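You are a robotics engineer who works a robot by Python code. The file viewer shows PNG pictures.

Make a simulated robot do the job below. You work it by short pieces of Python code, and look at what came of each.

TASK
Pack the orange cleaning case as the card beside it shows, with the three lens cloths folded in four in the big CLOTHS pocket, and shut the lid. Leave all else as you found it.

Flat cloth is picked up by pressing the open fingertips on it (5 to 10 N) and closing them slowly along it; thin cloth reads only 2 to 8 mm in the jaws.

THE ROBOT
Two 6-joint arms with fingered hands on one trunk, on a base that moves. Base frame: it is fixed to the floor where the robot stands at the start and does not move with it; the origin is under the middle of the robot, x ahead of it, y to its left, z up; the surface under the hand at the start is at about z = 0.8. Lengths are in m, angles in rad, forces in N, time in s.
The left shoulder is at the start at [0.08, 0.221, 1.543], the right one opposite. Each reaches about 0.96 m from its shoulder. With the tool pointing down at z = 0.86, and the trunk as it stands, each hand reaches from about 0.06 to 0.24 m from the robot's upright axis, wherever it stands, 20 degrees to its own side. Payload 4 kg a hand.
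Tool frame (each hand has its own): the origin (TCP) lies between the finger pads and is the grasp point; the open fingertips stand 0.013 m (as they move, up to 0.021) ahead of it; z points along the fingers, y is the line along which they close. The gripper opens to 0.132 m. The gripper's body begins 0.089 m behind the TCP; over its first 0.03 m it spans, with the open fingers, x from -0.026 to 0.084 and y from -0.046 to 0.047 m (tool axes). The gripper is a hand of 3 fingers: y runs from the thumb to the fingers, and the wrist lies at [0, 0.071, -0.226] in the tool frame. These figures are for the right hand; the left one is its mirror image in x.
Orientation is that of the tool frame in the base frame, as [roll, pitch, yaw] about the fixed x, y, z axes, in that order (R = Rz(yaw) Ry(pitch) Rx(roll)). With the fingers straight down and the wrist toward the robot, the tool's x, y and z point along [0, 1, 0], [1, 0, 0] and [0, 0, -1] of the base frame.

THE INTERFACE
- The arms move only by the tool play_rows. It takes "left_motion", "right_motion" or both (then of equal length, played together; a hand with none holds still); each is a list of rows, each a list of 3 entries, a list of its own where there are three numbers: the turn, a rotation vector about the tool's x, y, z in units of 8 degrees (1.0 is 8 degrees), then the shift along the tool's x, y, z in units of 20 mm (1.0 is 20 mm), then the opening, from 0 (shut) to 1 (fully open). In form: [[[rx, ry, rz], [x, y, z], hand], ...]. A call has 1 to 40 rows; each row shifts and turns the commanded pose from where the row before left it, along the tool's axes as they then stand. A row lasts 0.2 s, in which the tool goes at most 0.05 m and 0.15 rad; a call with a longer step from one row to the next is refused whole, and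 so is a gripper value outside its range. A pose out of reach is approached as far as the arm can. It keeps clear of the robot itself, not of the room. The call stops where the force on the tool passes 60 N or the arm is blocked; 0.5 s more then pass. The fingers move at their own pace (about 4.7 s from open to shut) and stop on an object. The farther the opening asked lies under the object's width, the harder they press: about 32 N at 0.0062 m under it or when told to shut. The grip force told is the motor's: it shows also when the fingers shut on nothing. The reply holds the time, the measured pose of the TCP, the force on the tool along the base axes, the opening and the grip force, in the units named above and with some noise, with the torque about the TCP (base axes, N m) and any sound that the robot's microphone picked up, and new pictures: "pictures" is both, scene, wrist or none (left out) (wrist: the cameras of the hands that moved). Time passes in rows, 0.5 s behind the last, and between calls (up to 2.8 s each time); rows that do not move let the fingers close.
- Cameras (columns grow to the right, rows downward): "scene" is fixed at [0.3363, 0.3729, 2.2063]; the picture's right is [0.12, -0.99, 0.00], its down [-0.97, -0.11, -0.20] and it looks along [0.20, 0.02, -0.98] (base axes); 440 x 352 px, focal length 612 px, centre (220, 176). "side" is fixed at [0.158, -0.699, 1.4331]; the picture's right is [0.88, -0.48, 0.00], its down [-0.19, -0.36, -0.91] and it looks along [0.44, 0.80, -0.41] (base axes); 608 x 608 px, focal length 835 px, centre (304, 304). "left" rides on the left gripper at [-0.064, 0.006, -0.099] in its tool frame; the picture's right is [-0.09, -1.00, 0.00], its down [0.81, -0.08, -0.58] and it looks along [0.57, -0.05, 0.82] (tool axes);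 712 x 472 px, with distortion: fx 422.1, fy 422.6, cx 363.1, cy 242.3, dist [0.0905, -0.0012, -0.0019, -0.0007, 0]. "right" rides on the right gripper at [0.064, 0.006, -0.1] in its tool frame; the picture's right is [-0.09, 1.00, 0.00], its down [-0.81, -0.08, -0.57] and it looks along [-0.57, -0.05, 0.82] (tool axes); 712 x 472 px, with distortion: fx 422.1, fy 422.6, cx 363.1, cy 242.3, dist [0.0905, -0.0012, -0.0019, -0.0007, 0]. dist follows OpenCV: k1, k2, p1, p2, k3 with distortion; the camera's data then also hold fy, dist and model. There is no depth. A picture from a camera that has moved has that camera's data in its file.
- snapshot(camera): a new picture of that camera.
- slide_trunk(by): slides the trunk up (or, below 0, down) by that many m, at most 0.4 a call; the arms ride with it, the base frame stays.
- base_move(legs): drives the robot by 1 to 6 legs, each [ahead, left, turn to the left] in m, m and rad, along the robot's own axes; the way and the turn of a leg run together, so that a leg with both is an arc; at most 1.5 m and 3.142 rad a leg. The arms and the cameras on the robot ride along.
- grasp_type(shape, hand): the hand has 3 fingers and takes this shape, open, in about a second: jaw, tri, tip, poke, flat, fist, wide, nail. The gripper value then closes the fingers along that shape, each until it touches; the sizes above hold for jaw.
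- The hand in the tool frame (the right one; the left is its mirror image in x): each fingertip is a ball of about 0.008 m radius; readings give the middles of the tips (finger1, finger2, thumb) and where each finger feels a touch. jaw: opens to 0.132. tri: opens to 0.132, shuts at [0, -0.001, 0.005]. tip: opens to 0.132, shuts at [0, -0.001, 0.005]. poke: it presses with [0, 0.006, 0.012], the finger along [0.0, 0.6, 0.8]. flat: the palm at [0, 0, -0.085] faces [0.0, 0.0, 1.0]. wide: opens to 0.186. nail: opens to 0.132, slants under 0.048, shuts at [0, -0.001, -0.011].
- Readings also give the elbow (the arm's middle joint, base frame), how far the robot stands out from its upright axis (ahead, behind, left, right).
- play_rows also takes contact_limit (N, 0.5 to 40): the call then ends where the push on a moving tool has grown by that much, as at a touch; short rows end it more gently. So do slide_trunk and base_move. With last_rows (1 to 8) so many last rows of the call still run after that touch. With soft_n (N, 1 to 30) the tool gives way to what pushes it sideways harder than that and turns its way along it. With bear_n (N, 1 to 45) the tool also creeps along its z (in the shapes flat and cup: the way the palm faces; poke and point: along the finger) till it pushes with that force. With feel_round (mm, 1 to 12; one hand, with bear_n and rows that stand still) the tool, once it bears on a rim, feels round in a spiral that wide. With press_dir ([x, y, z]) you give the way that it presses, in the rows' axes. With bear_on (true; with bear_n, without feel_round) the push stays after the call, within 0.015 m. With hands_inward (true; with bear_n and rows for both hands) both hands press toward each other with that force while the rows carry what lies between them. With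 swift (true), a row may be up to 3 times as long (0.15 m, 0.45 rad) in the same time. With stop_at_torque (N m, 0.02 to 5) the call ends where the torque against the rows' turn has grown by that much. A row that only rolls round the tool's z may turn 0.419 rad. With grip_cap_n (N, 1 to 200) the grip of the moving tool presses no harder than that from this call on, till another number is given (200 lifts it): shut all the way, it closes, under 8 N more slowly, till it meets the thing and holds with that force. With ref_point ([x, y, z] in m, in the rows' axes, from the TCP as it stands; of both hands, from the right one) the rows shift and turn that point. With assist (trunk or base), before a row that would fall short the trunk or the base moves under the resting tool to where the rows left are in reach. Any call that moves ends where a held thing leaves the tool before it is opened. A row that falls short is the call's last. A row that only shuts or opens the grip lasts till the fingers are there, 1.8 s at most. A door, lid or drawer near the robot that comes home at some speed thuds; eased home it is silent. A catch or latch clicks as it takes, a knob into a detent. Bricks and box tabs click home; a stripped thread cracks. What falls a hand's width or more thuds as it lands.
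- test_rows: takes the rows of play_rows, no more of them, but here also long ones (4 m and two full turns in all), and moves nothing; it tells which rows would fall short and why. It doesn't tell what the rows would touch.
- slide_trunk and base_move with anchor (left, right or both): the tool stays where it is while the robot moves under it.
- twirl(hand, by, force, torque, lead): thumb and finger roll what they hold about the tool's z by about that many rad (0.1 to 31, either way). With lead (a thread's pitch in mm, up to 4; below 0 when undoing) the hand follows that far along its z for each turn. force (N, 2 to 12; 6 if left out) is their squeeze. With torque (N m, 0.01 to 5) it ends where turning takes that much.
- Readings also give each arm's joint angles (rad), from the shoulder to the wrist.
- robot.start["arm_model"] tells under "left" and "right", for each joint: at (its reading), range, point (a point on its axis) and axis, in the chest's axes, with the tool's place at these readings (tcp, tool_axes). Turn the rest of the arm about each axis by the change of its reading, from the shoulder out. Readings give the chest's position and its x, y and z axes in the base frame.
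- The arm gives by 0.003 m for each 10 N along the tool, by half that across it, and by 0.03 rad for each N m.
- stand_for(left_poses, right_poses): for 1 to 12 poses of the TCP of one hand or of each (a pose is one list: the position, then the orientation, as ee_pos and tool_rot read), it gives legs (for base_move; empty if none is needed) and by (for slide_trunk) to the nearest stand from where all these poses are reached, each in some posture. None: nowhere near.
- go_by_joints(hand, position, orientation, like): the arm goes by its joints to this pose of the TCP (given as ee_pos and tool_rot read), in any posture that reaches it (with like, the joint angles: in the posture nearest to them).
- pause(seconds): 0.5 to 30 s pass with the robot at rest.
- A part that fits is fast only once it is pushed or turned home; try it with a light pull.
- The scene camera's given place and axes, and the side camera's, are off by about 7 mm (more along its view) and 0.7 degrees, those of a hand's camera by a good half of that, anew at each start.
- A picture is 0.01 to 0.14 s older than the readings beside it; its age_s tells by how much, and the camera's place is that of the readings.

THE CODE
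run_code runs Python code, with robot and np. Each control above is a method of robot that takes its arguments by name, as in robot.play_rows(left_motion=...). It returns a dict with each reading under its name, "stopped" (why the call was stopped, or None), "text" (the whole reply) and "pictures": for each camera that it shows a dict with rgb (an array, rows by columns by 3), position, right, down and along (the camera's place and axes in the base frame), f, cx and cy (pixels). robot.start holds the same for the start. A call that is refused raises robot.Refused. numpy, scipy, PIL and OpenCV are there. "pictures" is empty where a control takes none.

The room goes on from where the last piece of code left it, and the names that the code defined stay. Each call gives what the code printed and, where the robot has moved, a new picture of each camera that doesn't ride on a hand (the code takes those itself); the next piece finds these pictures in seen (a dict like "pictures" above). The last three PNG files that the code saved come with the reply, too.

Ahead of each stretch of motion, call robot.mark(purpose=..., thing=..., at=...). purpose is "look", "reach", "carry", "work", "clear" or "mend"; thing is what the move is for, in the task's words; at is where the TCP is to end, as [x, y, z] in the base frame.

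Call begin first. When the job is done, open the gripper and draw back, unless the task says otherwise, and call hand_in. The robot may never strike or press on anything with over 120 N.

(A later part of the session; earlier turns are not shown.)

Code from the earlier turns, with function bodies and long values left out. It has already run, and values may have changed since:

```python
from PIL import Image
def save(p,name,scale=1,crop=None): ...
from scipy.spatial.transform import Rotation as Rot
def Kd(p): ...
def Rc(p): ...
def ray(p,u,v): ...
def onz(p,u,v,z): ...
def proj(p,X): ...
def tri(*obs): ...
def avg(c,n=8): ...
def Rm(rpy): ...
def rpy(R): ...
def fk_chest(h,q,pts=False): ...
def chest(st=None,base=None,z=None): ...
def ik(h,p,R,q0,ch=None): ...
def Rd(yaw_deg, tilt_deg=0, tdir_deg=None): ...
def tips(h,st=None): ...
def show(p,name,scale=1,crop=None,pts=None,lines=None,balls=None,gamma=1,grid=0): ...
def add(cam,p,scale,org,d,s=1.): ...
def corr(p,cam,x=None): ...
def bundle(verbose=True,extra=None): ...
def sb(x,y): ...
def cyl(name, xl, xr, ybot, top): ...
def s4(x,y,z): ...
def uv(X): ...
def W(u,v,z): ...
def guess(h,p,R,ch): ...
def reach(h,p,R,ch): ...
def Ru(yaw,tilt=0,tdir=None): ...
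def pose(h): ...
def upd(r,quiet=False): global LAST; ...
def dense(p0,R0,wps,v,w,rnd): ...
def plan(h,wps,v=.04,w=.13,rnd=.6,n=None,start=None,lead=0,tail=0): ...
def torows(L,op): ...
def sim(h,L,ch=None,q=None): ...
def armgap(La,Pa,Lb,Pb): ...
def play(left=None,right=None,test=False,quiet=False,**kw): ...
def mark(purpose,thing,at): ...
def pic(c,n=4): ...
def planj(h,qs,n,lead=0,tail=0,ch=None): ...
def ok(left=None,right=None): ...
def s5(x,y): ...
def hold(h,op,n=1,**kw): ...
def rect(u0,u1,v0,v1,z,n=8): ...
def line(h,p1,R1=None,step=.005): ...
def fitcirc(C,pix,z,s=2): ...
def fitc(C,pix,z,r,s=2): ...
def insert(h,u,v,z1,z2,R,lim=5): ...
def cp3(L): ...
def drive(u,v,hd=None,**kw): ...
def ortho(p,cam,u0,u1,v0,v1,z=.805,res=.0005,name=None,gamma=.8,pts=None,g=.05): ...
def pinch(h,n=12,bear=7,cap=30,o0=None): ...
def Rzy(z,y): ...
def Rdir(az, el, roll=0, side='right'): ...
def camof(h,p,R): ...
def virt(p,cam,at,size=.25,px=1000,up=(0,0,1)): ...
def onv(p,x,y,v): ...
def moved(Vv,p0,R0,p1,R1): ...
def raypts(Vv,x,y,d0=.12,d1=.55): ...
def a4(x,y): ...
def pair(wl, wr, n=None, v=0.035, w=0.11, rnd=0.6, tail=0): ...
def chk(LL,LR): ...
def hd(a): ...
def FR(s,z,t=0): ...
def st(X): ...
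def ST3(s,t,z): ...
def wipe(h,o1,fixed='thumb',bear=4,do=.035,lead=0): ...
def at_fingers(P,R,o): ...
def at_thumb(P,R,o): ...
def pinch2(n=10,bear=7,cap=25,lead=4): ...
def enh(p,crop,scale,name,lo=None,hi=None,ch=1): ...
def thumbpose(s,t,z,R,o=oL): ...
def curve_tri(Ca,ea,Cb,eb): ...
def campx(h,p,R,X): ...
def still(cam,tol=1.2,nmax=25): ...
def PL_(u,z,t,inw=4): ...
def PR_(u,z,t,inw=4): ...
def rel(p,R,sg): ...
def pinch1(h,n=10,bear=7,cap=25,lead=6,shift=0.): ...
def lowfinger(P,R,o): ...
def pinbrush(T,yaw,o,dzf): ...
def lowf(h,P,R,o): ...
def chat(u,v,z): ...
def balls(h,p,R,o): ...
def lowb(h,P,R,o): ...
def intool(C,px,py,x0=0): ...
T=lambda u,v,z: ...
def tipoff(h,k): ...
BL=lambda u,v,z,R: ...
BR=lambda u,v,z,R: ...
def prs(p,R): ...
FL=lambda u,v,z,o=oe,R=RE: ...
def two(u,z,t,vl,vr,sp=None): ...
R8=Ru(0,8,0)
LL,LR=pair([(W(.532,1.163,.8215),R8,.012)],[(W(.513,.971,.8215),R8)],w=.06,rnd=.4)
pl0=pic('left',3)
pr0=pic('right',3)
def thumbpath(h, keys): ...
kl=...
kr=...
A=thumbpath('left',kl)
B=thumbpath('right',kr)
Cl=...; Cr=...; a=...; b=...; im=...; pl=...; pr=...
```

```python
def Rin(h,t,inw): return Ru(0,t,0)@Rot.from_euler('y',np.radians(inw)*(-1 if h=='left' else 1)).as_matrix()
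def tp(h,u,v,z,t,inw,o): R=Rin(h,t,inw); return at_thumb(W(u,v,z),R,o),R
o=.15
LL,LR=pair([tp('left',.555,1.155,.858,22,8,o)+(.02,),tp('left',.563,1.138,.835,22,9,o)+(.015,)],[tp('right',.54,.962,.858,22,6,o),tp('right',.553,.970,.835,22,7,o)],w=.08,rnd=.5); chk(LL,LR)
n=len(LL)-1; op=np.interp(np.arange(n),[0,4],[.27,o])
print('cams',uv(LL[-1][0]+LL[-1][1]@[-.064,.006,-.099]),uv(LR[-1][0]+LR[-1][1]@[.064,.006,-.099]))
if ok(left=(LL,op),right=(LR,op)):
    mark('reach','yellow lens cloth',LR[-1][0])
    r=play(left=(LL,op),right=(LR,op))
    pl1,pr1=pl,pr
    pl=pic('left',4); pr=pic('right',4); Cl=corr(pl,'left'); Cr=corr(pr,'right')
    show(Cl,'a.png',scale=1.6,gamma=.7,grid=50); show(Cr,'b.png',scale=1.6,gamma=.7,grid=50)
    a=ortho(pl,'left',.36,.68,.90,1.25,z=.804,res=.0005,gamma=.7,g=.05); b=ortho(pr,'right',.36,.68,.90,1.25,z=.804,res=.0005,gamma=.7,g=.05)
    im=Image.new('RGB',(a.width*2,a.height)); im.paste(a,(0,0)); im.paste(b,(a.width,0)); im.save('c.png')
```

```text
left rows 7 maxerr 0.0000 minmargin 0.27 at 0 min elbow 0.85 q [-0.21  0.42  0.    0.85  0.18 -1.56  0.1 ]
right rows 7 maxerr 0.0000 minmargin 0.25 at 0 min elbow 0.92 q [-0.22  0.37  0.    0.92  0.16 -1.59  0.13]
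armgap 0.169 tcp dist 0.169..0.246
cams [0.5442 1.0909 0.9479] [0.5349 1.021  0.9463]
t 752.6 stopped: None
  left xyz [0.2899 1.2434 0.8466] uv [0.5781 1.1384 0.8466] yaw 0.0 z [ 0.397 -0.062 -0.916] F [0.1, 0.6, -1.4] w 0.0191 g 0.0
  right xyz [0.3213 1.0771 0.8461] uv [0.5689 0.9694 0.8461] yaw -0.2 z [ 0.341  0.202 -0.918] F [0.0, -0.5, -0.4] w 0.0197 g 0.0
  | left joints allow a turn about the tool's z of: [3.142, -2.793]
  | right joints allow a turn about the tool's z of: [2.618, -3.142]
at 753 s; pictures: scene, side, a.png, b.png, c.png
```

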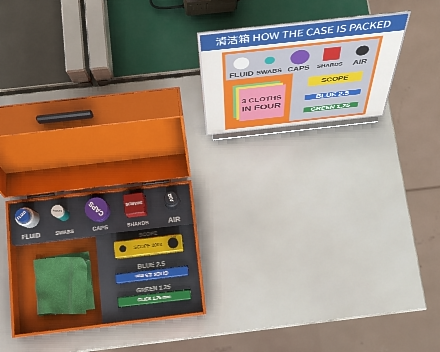

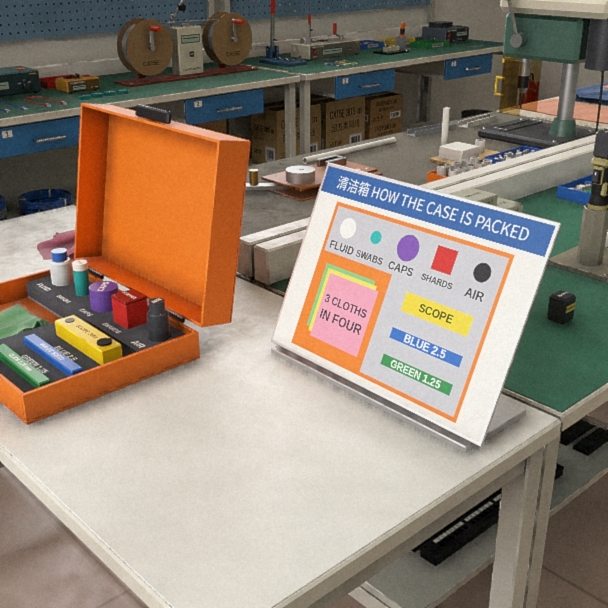

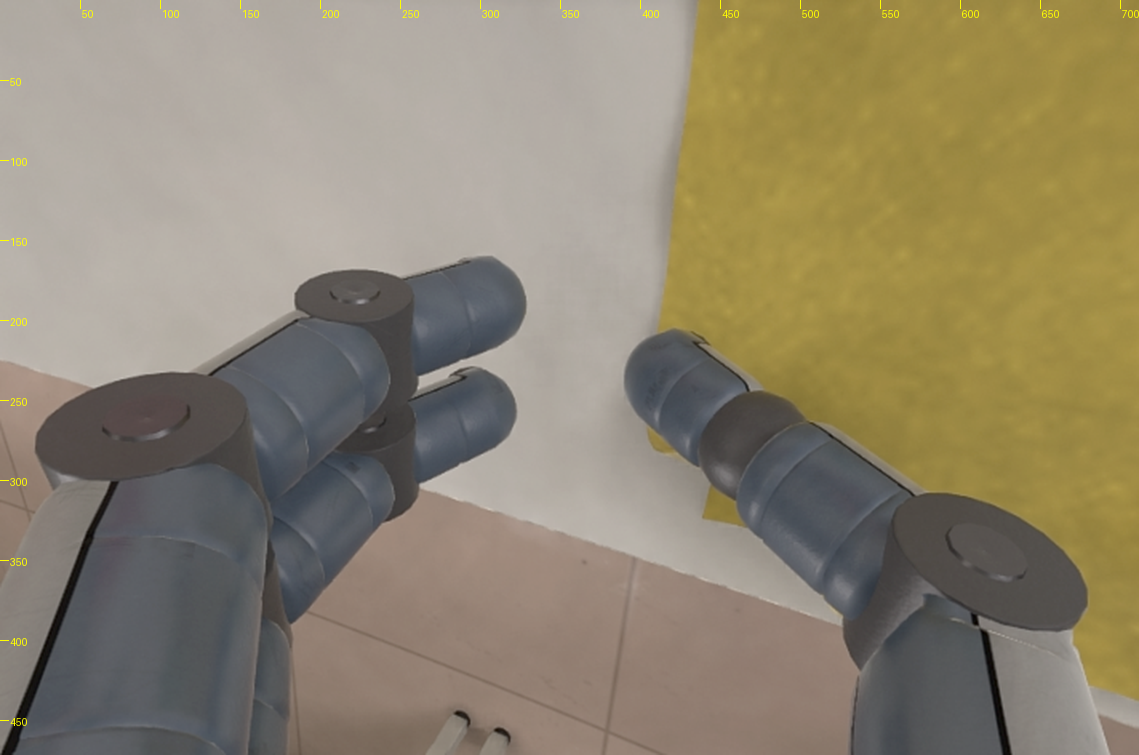

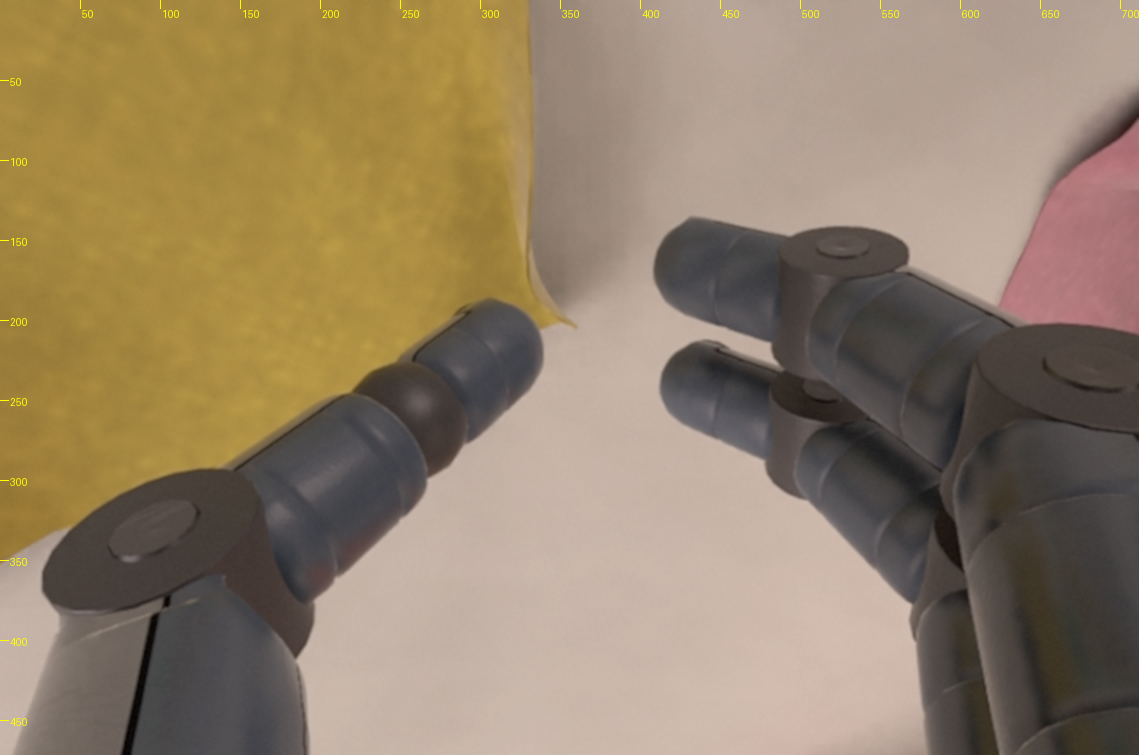

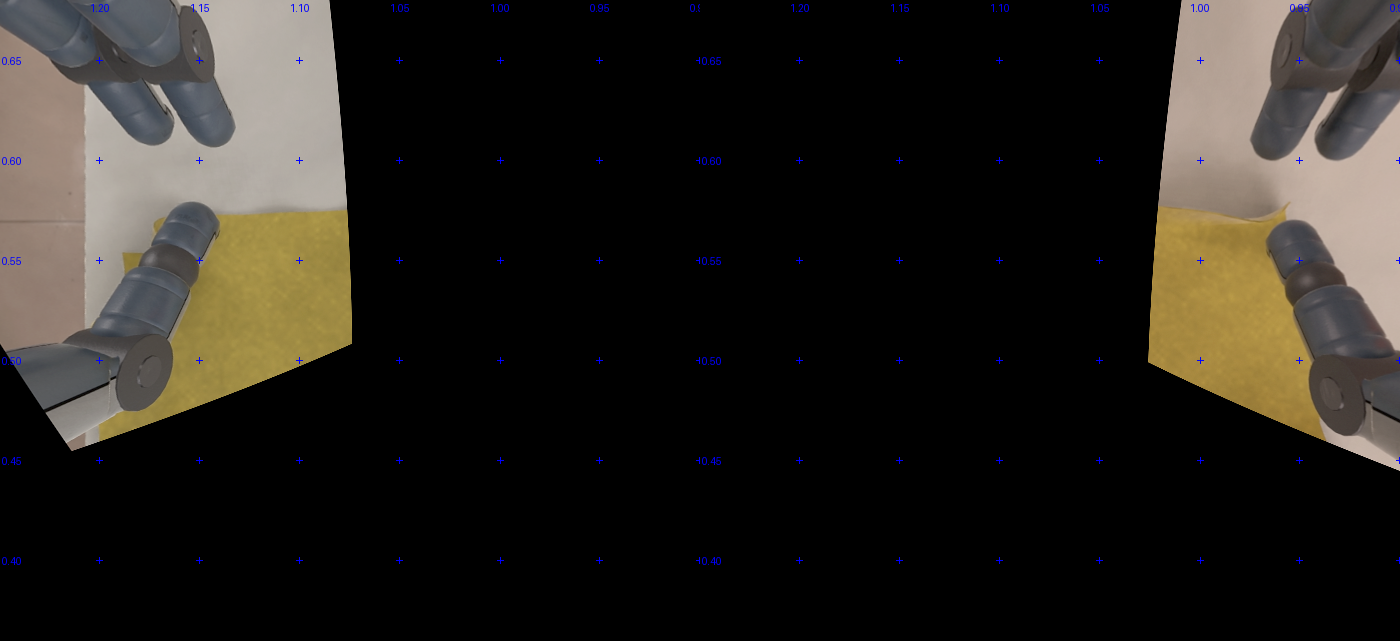

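```python
def tpath(h,keys):
    K=np.array(keys,float); rows=np.arange(1,int(K[-1,0])+1)
    X=np.stack([np.interp(rows,K[:,0],K[:,k]) for k in range(1,7)],1)
    return [pose(h)]+[tp(h,*x) for x in X],X[:,5]
A=tpath('left',[(0,.563,1.138,.835,22,9,o),(2,.565,1.138,.819,22,8,o),(4,.565,1.138,.8135,22,8,o),(7,.556,1.135,.8138,22,8,o),(10,.545,1.133,.8155,22,8,o)])
B=tpath('right',[(0,.553,.970,.835,22,7,o),(2,.558,.972,.819,22,6,o),(4,.562,.972,.8135,22,6,o),(7,.546,.968,.8135,22,6,o),(10,.531,.965,.8150,22,6,o)])
if ok(left=A,right=B):
    mark('work','yellow lens cloth',B[0][-1][0])
    r=play(left=A,right=B)
    print([uv(t) for t in tips('left')],[uv(t) for t in tips('right')])
    still('left')
    pl=pic('left',4); pr=pic('right',4); Cl=corr(pl,'left'); Cr=corr(pr,'right')
    show(Cl,'a.png',scale=1.6,gamma=.7,grid=50); show(Cr,'b.png',scale=1.6,gamma=.7,grid=50)
    a=ortho(pl,'left',.36,.68,.90,1.25,z=.804,res=.0005,gamma=.7,g=.05); b=ortho(pr,'right',.36,.68,.90,1.25,z=.804,res=.0005,gamma=.7,g=.05)
    im=Image.new('RGB',(a.width*2,a.height)); im.paste(a,(0,0)); im.paste(b,(a.width,0)); im.save('c.png')
```

```text
t 755.1 stopped: None
  left xyz [0.2753 1.2354 0.8263] uv [0.562  1.1341 0.8263] yaw 0.3 z [ 0.395 -0.051 -0.917] F [0.9, 0.8, -1.1] w 0.0205 g 0.1
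  right xyz [0.3022 1.0676 0.8264] uv [0.5481 0.9647 0.8264] yaw -0.0 z [ 0.335  0.193 -0.922] F [0.5, -0.5, -0.9] w 0.0198 g 0.1
  | left joints allow a turn about the tool's z of: [3.142, -2.618]
  | right joints allow a turn about the tool's z of: [2.618, -3.142]
[array([0.58  , 1.121 , 0.8294]), array([0.5813, 1.1447, 0.8265]), array([0.5467, 1.1336, 0.8157])] [array([0.5664, 0.9771, 0.8291]), array([0.5673, 0.9527, 0.8277]), array([0.5322, 0.9651, 0.8151])]
left still after 1 2.0
at 755 s; pictures: scene, side, a.png, b.png, c.png
```

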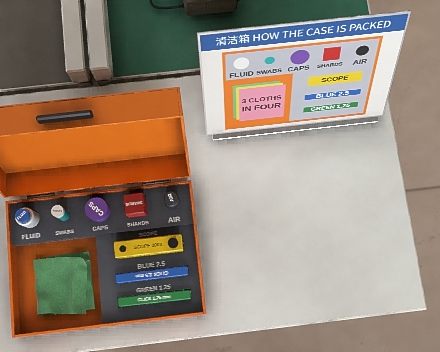

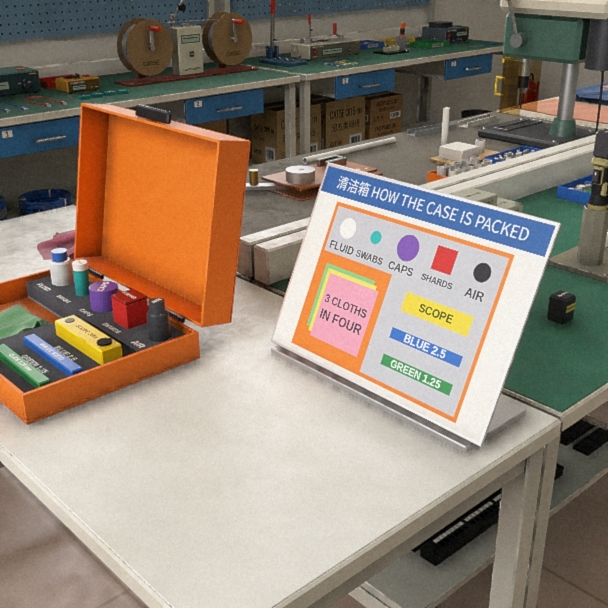

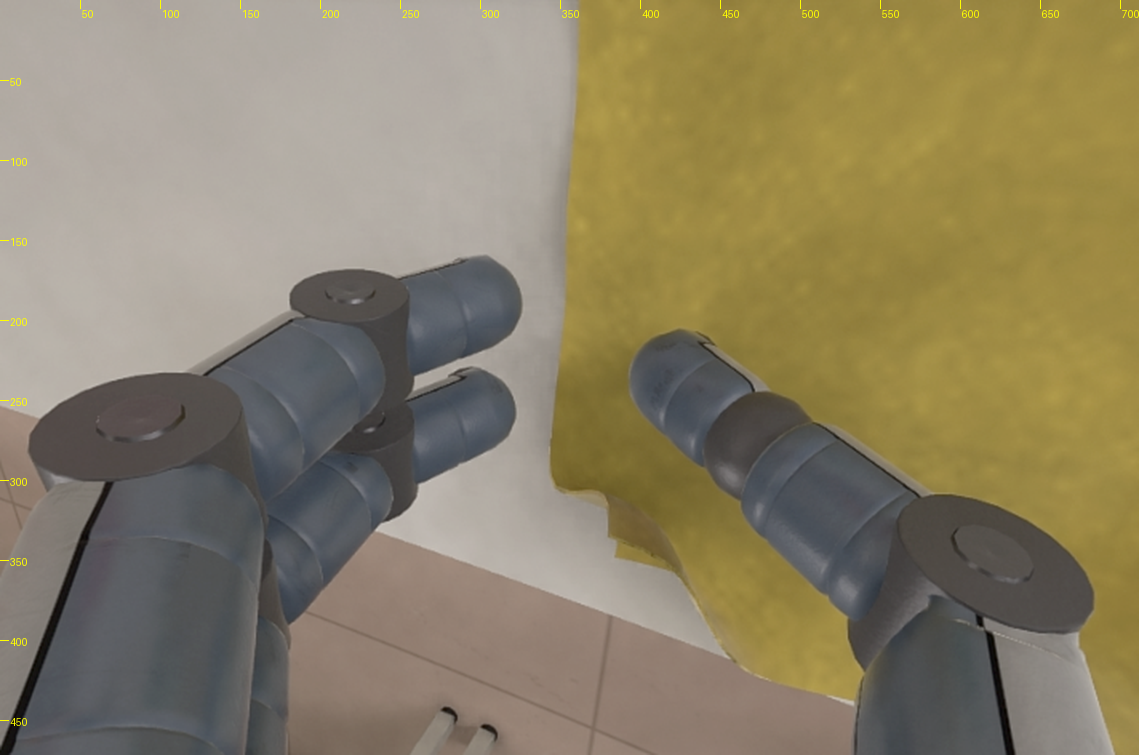

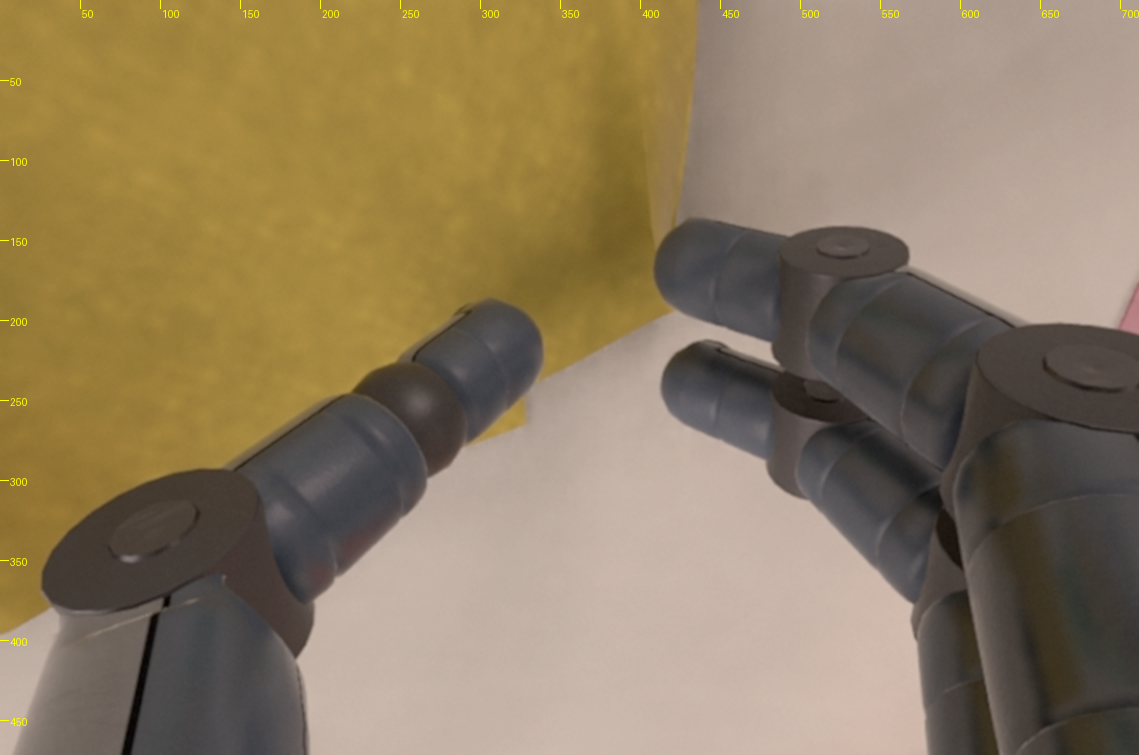

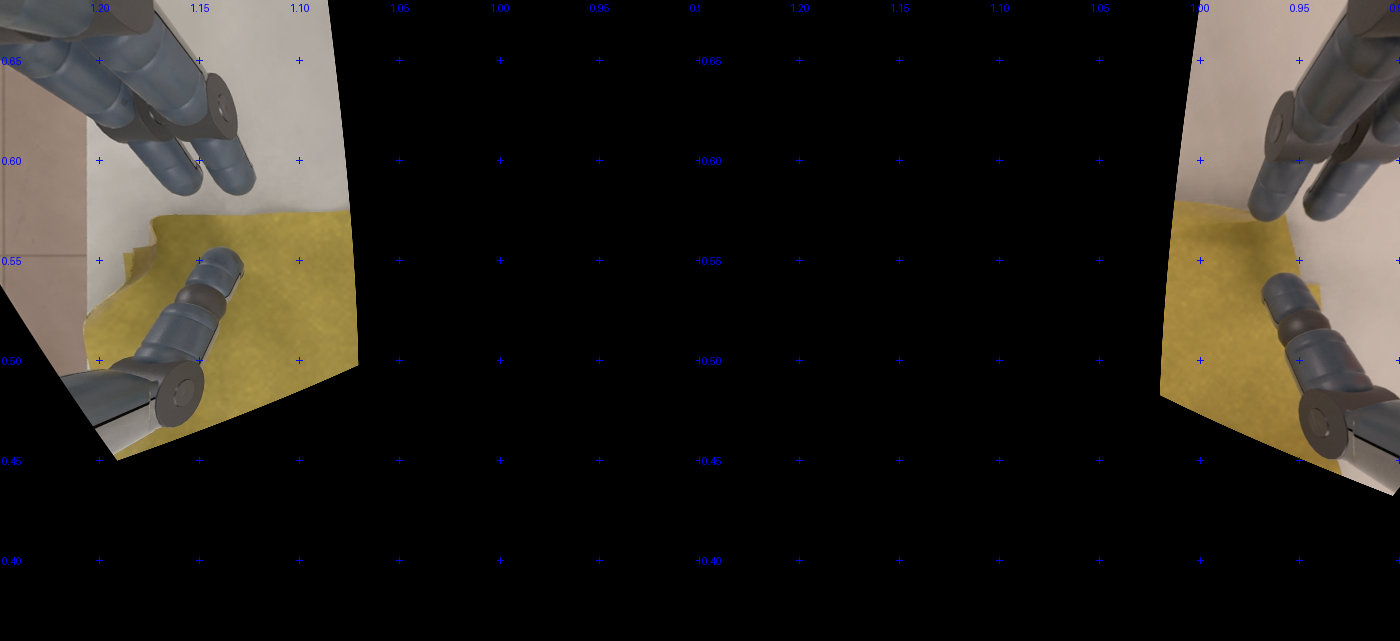

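```python
A=tpath('left',[(0,.546,1.133,.8157,22,8,o),(2,.561,1.136,.8175,22,8,o),(4,.570,1.138,.8115,22,8,o)])
B=tpath('right',[(0,.532,.965,.815,22,6,o),(2,.555,.970,.8175,22,6,o),(4,.571,.972,.8115,22,6,o)])
assert ok(left=A,right=B)
mark('mend','yellow lens cloth',tp('right',.541,.965,.81,22,6,o)[0])
play(left=A,right=B,quiet=True)
A=tpath('left',[(0,.570,1.138,.8115,22,8,o),(4,.570,1.138,.8115,22,8,o),(10,.554,1.133,.8115,22,8,o)])
B=tpath('right',[(0,.571,.972,.8115,22,6,o),(4,.571,.972,.8115,22,6,o),(10,.540,.965,.8115,22,6,o)])
r=play(left=A,right=B,bear_n=2.5,press_dir=[0,-.375,.927])
print([uv(t) for t in tips('left')],[uv(t) for t in tips('right')])
still('left')
def look(u0=.36,u1=.68,v0=.90,v1=1.25,z=.804,res=.0005,n=4,g=.7):
    global pl,pr,Cl,Cr
    pl=pic('left',n); pr=pic('right',n); Cl=corr(pl,'left'); Cr=corr(pr,'right')
    show(Cl,'a.png',scale=1.6,gamma=g,grid=50); show(Cr,'b.png',scale=1.6,gamma=g,grid=50)
    a=ortho(pl,'left',u0,u1,v0,v1,z=z,res=res,gamma=g,g=.05); b=ortho(pr,'right',u0,u1,v0,v1,z=z,res=res,gamma=g,g=.05)
    im=Image.new('RGB',(a.width*2,a.height)); im.paste(a,(0,0)); im.paste(b,(a.width,0)); im.save('c.png')
look()
```

```text
t 759.1 stopped: None
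  left xyz [0.2843 1.237  0.8211] uv [0.5712 1.1335 0.8211] yaw -0.3 z [ 0.398 -0.045 -0.916] F [1.9, 1.9, 3.2] w 0.0195 g 0.1
  right xyz [0.3109 1.0698 0.8222] uv [0.5571 0.9648 0.8222] yaw -0.0 z [ 0.342  0.193 -0.92 ] F [1.6, -0.5, 2.2] w 0.0203 g 0.0
  | left_touch: [-, -, [0.0048, -0.0206, 0.0137]]
  | right_touch: [-, -, [-0.0053, -0.0201, 0.0129]]
  | left joints allow a turn about the tool's z of: [3.142, -2.793]
  | right joints allow a turn about the tool's z of: [2.618, -3.142]
[array([0.589 , 1.1202, 0.8242]), array([0.5905, 1.1439, 0.8215]), array([0.5554, 1.133 , 0.8102])] [array([0.5754, 0.9772, 0.8251]), array([0.5763, 0.9527, 0.8237]), array([0.5412, 0.9654, 0.8113])]
left still after 0 7.9
at 759 s; pictures: scene, side, a.png, b.png, c.png
```

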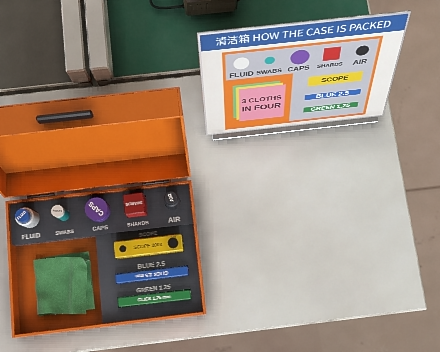

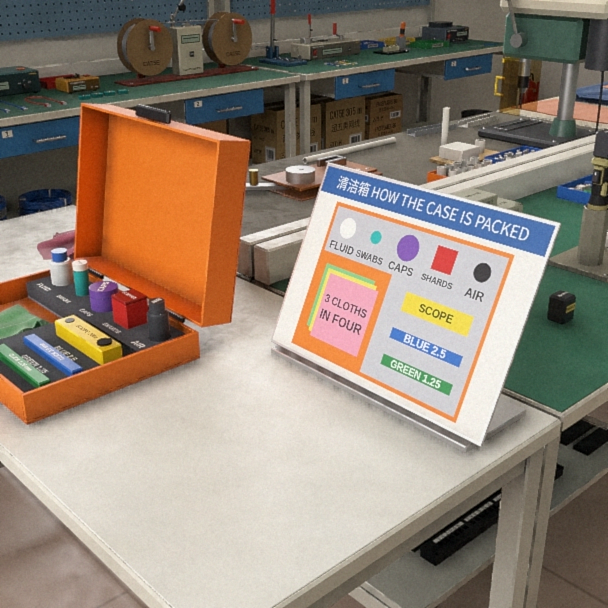

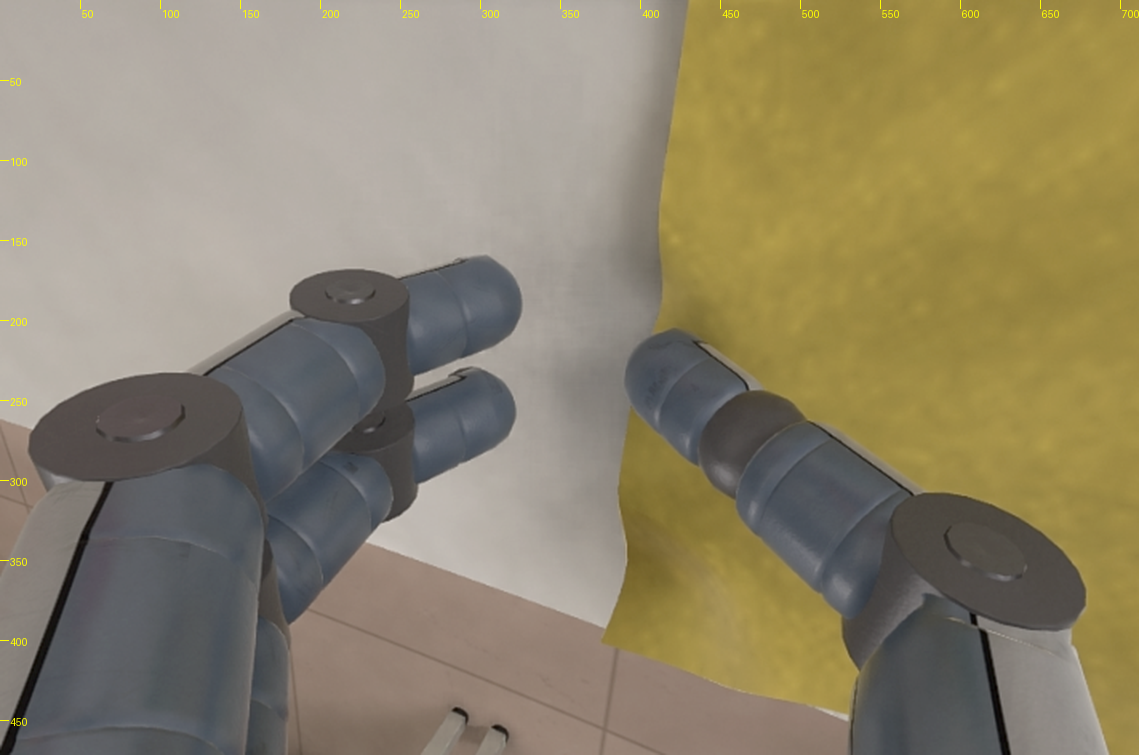

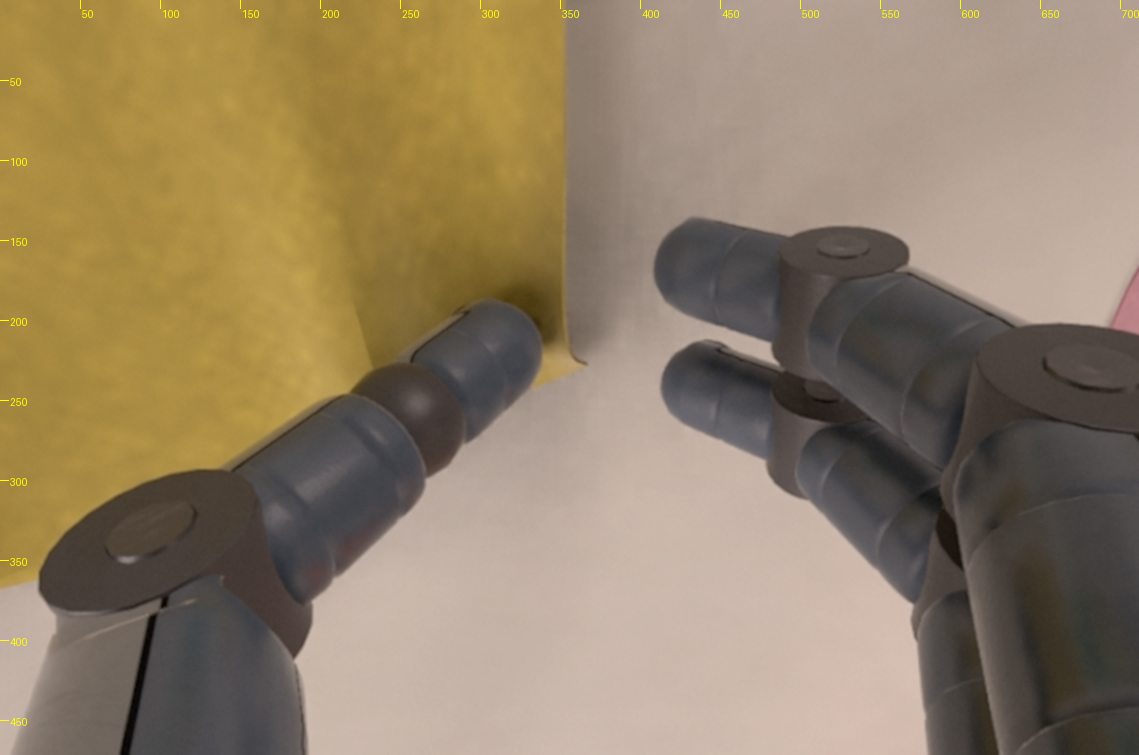

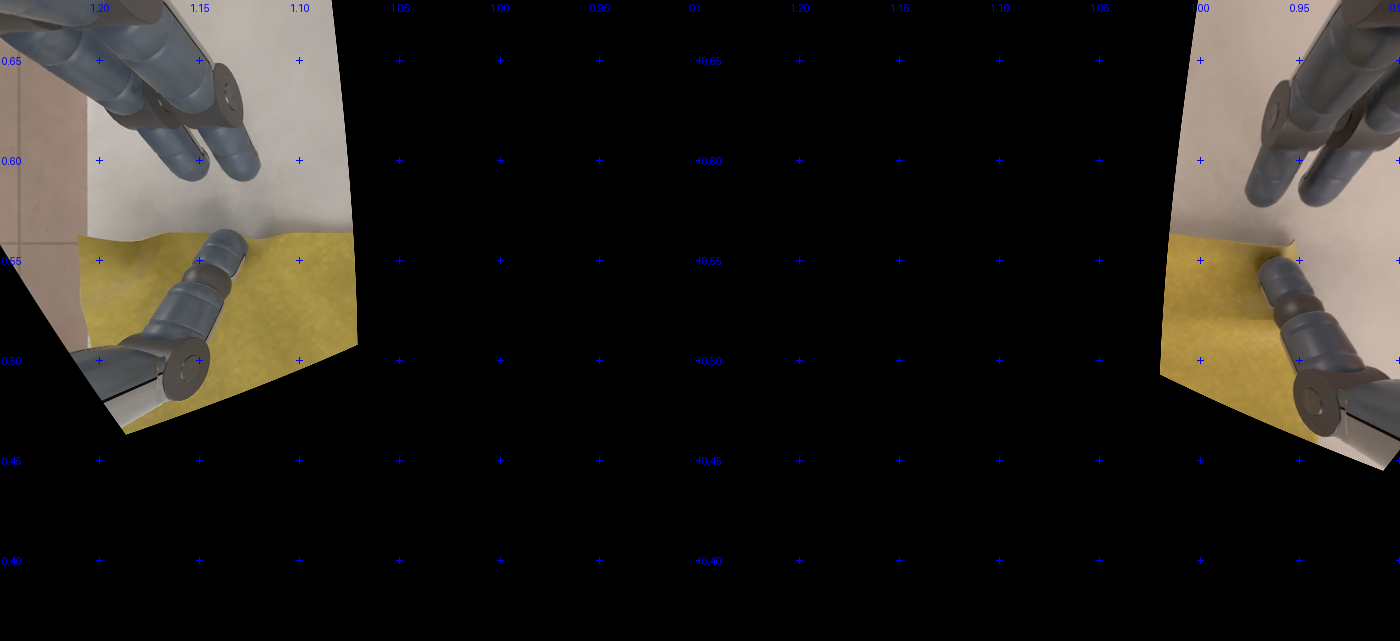

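```python
C1=corr(pl1,'left')
for a,b in [((308,356),(287,448)),((330,367),(312,459))]:
    X,e=tri((C1,*a),(Cl,*b)); print(uv(X),e,uv(onz(Cl,*b,0)))
ch=chest()
path=[(1.20,.79,38),(1.21,.812,38),(1.165,.87,28),(1.105,.905,15),(1.05,.88,5),(1.0,.823,0),(1.0,.823,-15),(1.0,.83,-35)]
for h in ('left','right'):
    print(h,[float(round(reach(h,W(.495,v,z),Ru(-90,t,-90),ch)[1],2)) for v,z,t in path])
    print(h,'lean fwd 12',[float(round(reach(h,W(.495,v,z),Ru(-90,np.hypot(t,12),np.degrees(np.arctan2(-t,12))),ch)[1],2)) for v,z,t in path])
for p,R in [((.42,.85,.95),Ru(-45,62,45)),((.45,.84,.95),Ru(-60,55,50)),((.47,.82,.96),Ru(-75,50,60))]: print(reach('right',W(*p),R,ch)[1])
```

```text
[1.0479 2.4586 0.0132] [0.0002, 0.0002] [1.0551 2.4784 0.    ]
[ 0.9635  2.508  -0.0183] [0.0016, 0.0016] [0.9535 2.479  0.    ]
left [0.62, 0.75, 0.51, 0.29, 0.28, -1.0, -1.0, -1.0]
left lean fwd 12 [0.81, 0.92, 0.68, 0.41, 0.35, 0.16, -1.0, -1.0]
right [-1.0, -1.0, 0.17, 0.72, 0.73, 0.8, 0.69, 0.3]
right lean fwd 12 [-1.0, -1.0, 0.53, 0.86, 0.9, 0.96, 0.85, 0.54]
0.006393203433203709
-0.0095053916858312
-0.03490383108660566
at 759 s; pictures: none, as the robot has not moved
```

```python
for cz in (1.543,1.51,1.48):
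    ch=chat(-.005,1.058,cz)
    print(cz,[float(round(reach('left',W(.493,v,z),Ru(-90,np.hypot(t,f),np.degrees(np.arctan2(-t,f))),ch)[1],2)) for v,z,t,f in [(1.20,.79,38,0),(1.165,.87,28,3),(1.105,.905,15,8),(1.05,.88,8,8),(1.01,.823,3,0),(1.01,.823,3,8),(1.01,.823,3,14),(.99,.825,8,14)]],
      [float(round(reach('right',W(*p),R,ch)[1],2)) for p,R in [((.47,.84,.93),Ru(-45,55,35)),((.47,.82,.93),Ru(-60,55,35)),((.47,.80,.93),Ru(-70,50,40)),((.49,.80,.93),Ru(-80,45,45))]])
A=tpath('left',[(0,.5554,1.133,.8102,22,8,o),(4,.551,1.121,.8098,22,8,o),(5,.551,1.121,.8135,22,8,o),(6,.551,1.121,.825,22,8,o)])
B=tpath('right',[(0,.5412,.9654,.8113,22,6,o),(4,.535,.953,.8108,22,6,o),(5,.535,.953,.8145,22,6,o),(6,.535,.953,.826,22,6,o)])
RF=Ru(-90,38,-90); of=.45
L2=plan('left',[(W(.555,1.14,.875),Ru(-15,22,-10)),(W(.51,1.19,.875),Ru(-70,32,-70)),(at_fingers(W(.493,1.167,.835),RF,of),RF,.02)],start=A[0][-1],v=.03,w=.12)
R2=plan('right',[(W(.54,.94,.885),Ru(-8,28,10)),(W(.47,.84,.93),Ru(-45,55,35))],start=B[0][-1],n=len(L2)-1)
n=len(L2)-1; LL=A[0]+L2[1:]; LR=B[0]+R2[1:]; chk(LL,LR)
opl=np.r_[A[1],np.minimum(o+.03*np.arange(1,n+1),of)]; opr=np.r_[B[1],np.minimum(o+.02*np.arange(1,n+1),.28)]
for (p,R),x in list(zip(LL[1:],opl))[5::2]: print(balls('left',p,R,x)[2],end=' ')
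print(ok(left=(LL,opl),right=(LR,opr)))
```

```text
1.543 [0.64, 0.55, 0.36, 0.34, -1.0, 0.31, 0.44, 0.49] [0.23, 0.19, 0.12, 0.16]
1.51 [0.74, 0.45, 0.28, 0.25, 0.39, 0.38, 0.4, 0.44] [0.17, 0.14, 0.07, 0.12]
1.48 [0.63, 0.36, 0.2, 0.17, 0.26, 0.28, 0.31, 0.35] [0.12, 0.1, 0.04, 0.09]
left rows 22 maxerr 0.0000 minmargin 0.28 at 10 min elbow 0.73 q [ 0.01  0.2   0.    1.04 -0.04 -1.24 -1.57]
right rows 22 maxerr 0.0000 minmargin 0.23 at 22 min elbow 0.86 q [ 0.49 -0.09  0.    1.49  0.94 -1.78 -0.04]
armgap 0.169 tcp dist 0.169..0.378
[0.551 1.121 0.825] [0.543 1.13  0.838] [0.53  1.151 0.86 ] [0.519 1.17  0.858] [0.509 1.189 0.855] [0.503 1.207 0.852] [0.499 1.22  0.842] [0.495 1.226 0.804] [0.493 1.228 0.789] True
at 759 s; pictures: scene, side
```

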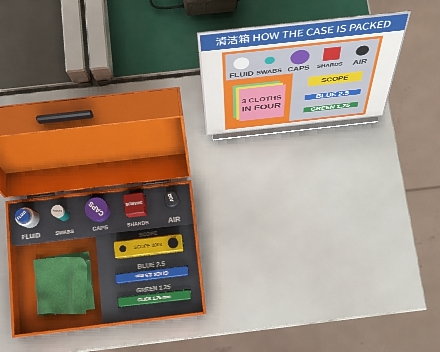

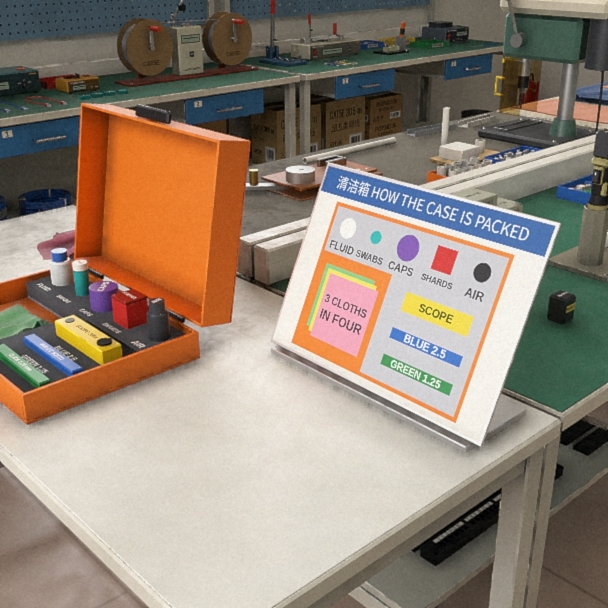

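```python
of=.55
L2=plan('left',[(W(.555,1.14,.875),Ru(-15,22,-10)),(W(.51,1.195,.875),Ru(-70,32,-70)),(at_fingers(W(.491,1.167,.835),RF,of),RF,.02)],start=A[0][-1],v=.03,w=.12)
R2=plan('right',[(W(.54,.94,.885),Ru(-8,28,10)),(W(.47,.84,.93),Ru(-45,55,35))],start=B[0][-1],n=len(L2)-1)
n=len(L2)-1; LL=A[0]+L2[1:]; LR=B[0]+R2[1:]
opl=np.r_[A[1],np.minimum(o+.036*np.arange(1,n+1),of)]; opr=np.r_[B[1],np.minimum(o+.02*np.arange(1,n+1),.28)]
if ok(left=(LL,opl),right=(LR,opr)):
    mark('reach','yellow lens cloth',LL[-1][0])
    r=play(left=(LL,opl),right=(LR,opr))
    print([uv(t) for t in tips('left')])
    still('left'); look()
```

```text
t 764.1 stopped: None
  left xyz [0.1875 1.2867 0.8105] uv [0.489  1.2048 0.8105] yaw -89.6 z [ 0.148 -0.599 -0.787] F [0.4, 0.3, -0.8] w 0.0721 g 0.0
  right xyz [0.2554 0.928  0.9287] uv [0.4694 0.8403 0.9287] yaw -49.1 z [ 0.538  0.613 -0.578] F [-1.0, -1.2, -0.4] w 0.0362 g 0.1
  | left joints allow a turn about the tool's z of: [1.047, -1.047]
  | right joints allow a turn about the tool's z of: [2.967, -2.967]
[array([0.4771, 1.1663, 0.8331]), array([0.5012, 1.1684, 0.8334]), array([0.4887, 1.2382, 0.7789])]
left still after 1 6.2
at 764 s; pictures: scene, side, a.png, b.png, c.png
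```

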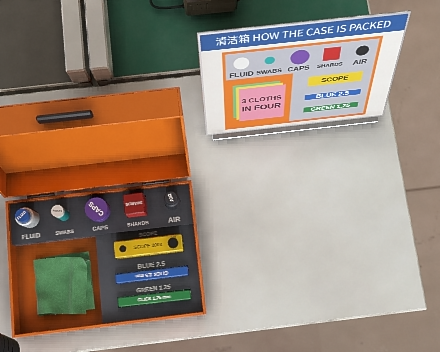

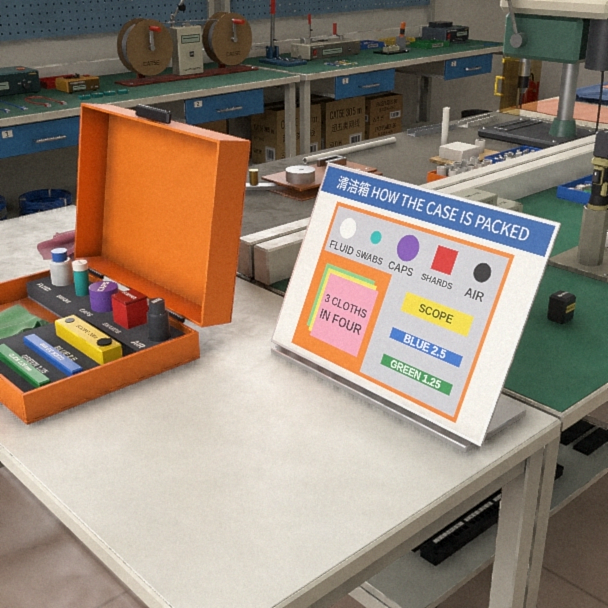

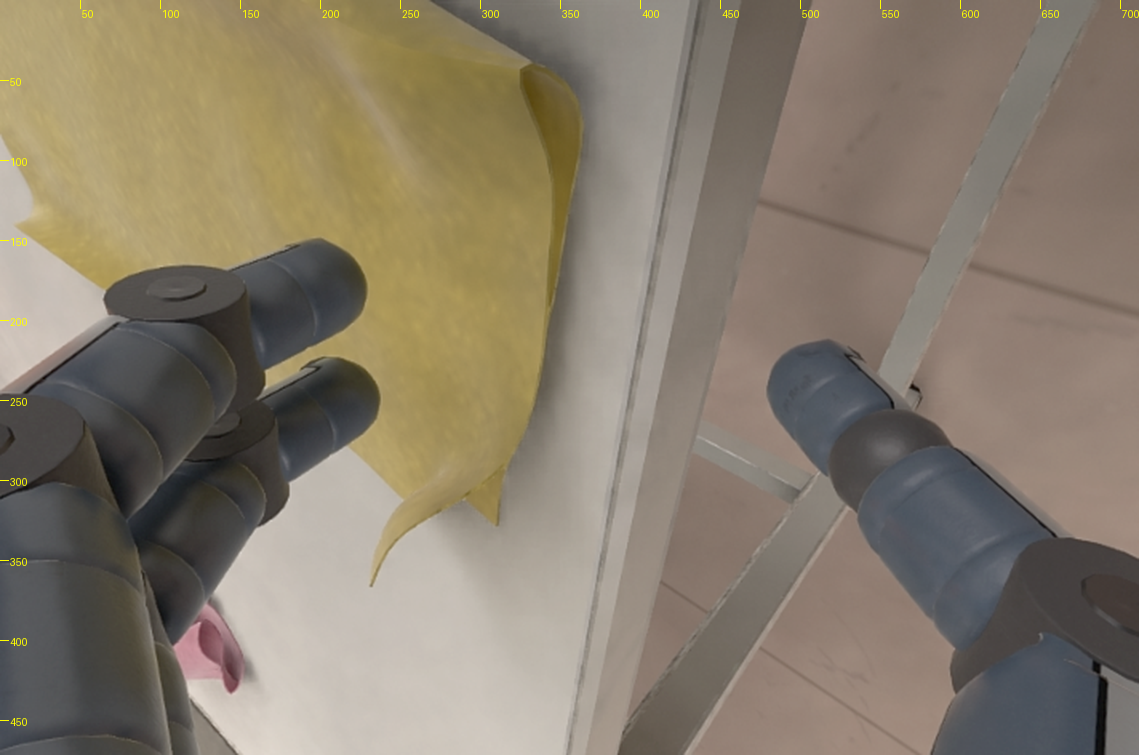

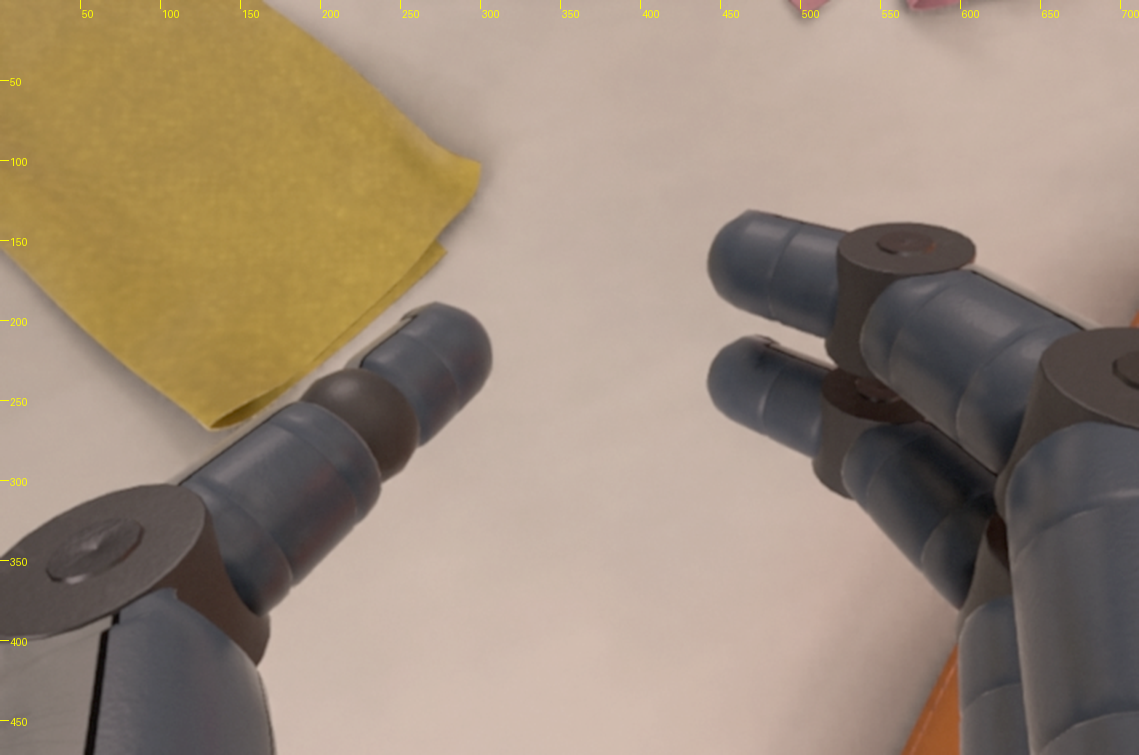

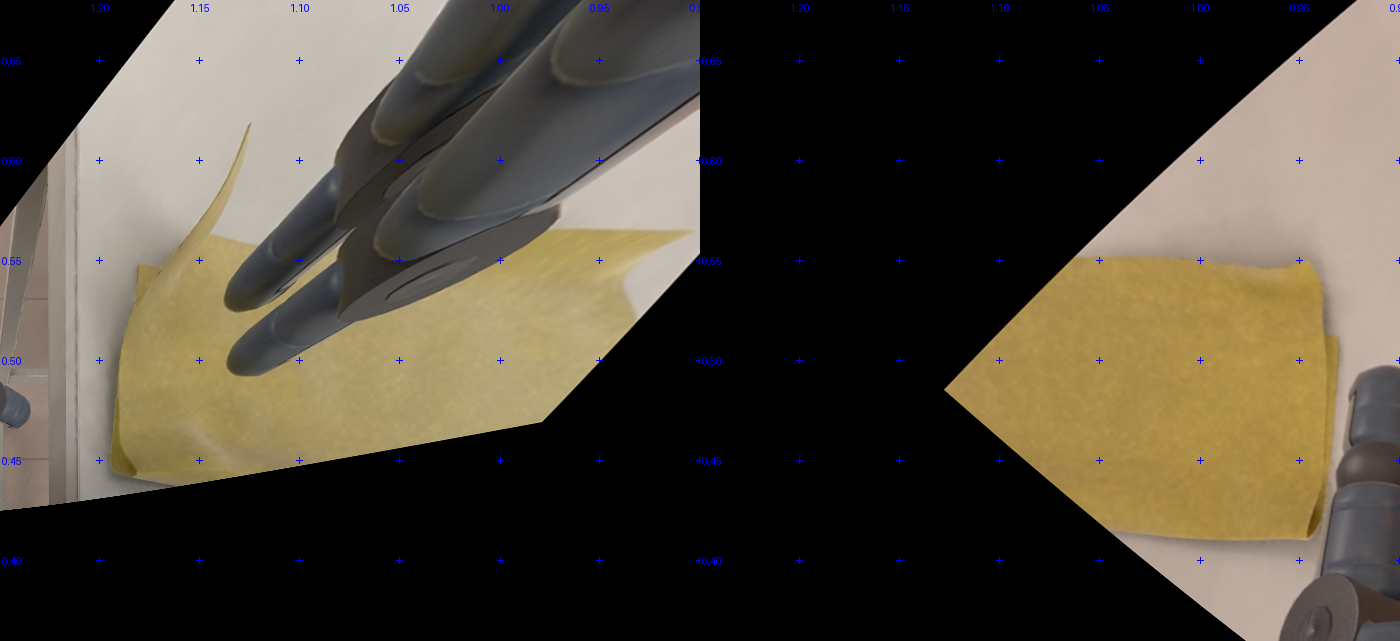

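```python
show(Cl,'a.png',scale=8,crop=(0,80,110,190),gamma=.6,grid=10)
show(Cr,'b.png',scale=5,crop=(150,0,330,200),gamma=.6,grid=10)
for a,b in [((10,140),(301,102)),((22,120),(295,125))]:
    X,e=tri((Cl,*a),(Cr,*b)); print(uv(X),e)
for X,e in curve_tri(Cl,[(20,148),(35,158),(50,169),(65,179)],Cr,[(301,102),(285,97),(270,88),(240,62),(200,27),(167,2)]): print(uv(X),e)
print('bottom corner',uv(onz(Cr,279,157,.802)),uv(onz(Cr,273,151,.802)),'left bottom corner',uv(onz(Cl,310,327,.802)),'fold',uv(onz(Cr,130,268,.807)),uv(onz(Cr,2,158,.807)),uv(onz(Cl,335,38,.808)))
```

```text
[0.5472 0.9424 0.8126] [0.001, 0.001]
[0.5373 0.9399 0.8026] [0.0013, 0.0013]
[0.54   0.9756 0.8187] [0.0001, 0.0001]
[0.5416 0.9879 0.8175] [0.0001, 0.0001]
[0.5432 1.0014 0.8168] [0.0001, 0.0001]
[0.5449 1.0128 0.8154] [0.0001, 0.0001]
bottom corner [0.5126 0.9325 0.802 ] [0.5134 0.938  0.802 ] left bottom corner [0.55   1.1789 0.802 ] fold [0.4108 0.9452 0.807 ] [0.4146 1.041  0.807 ] [0.4402 1.1884 0.808 ]
at 764 s; pictures: a.png, b.png
```

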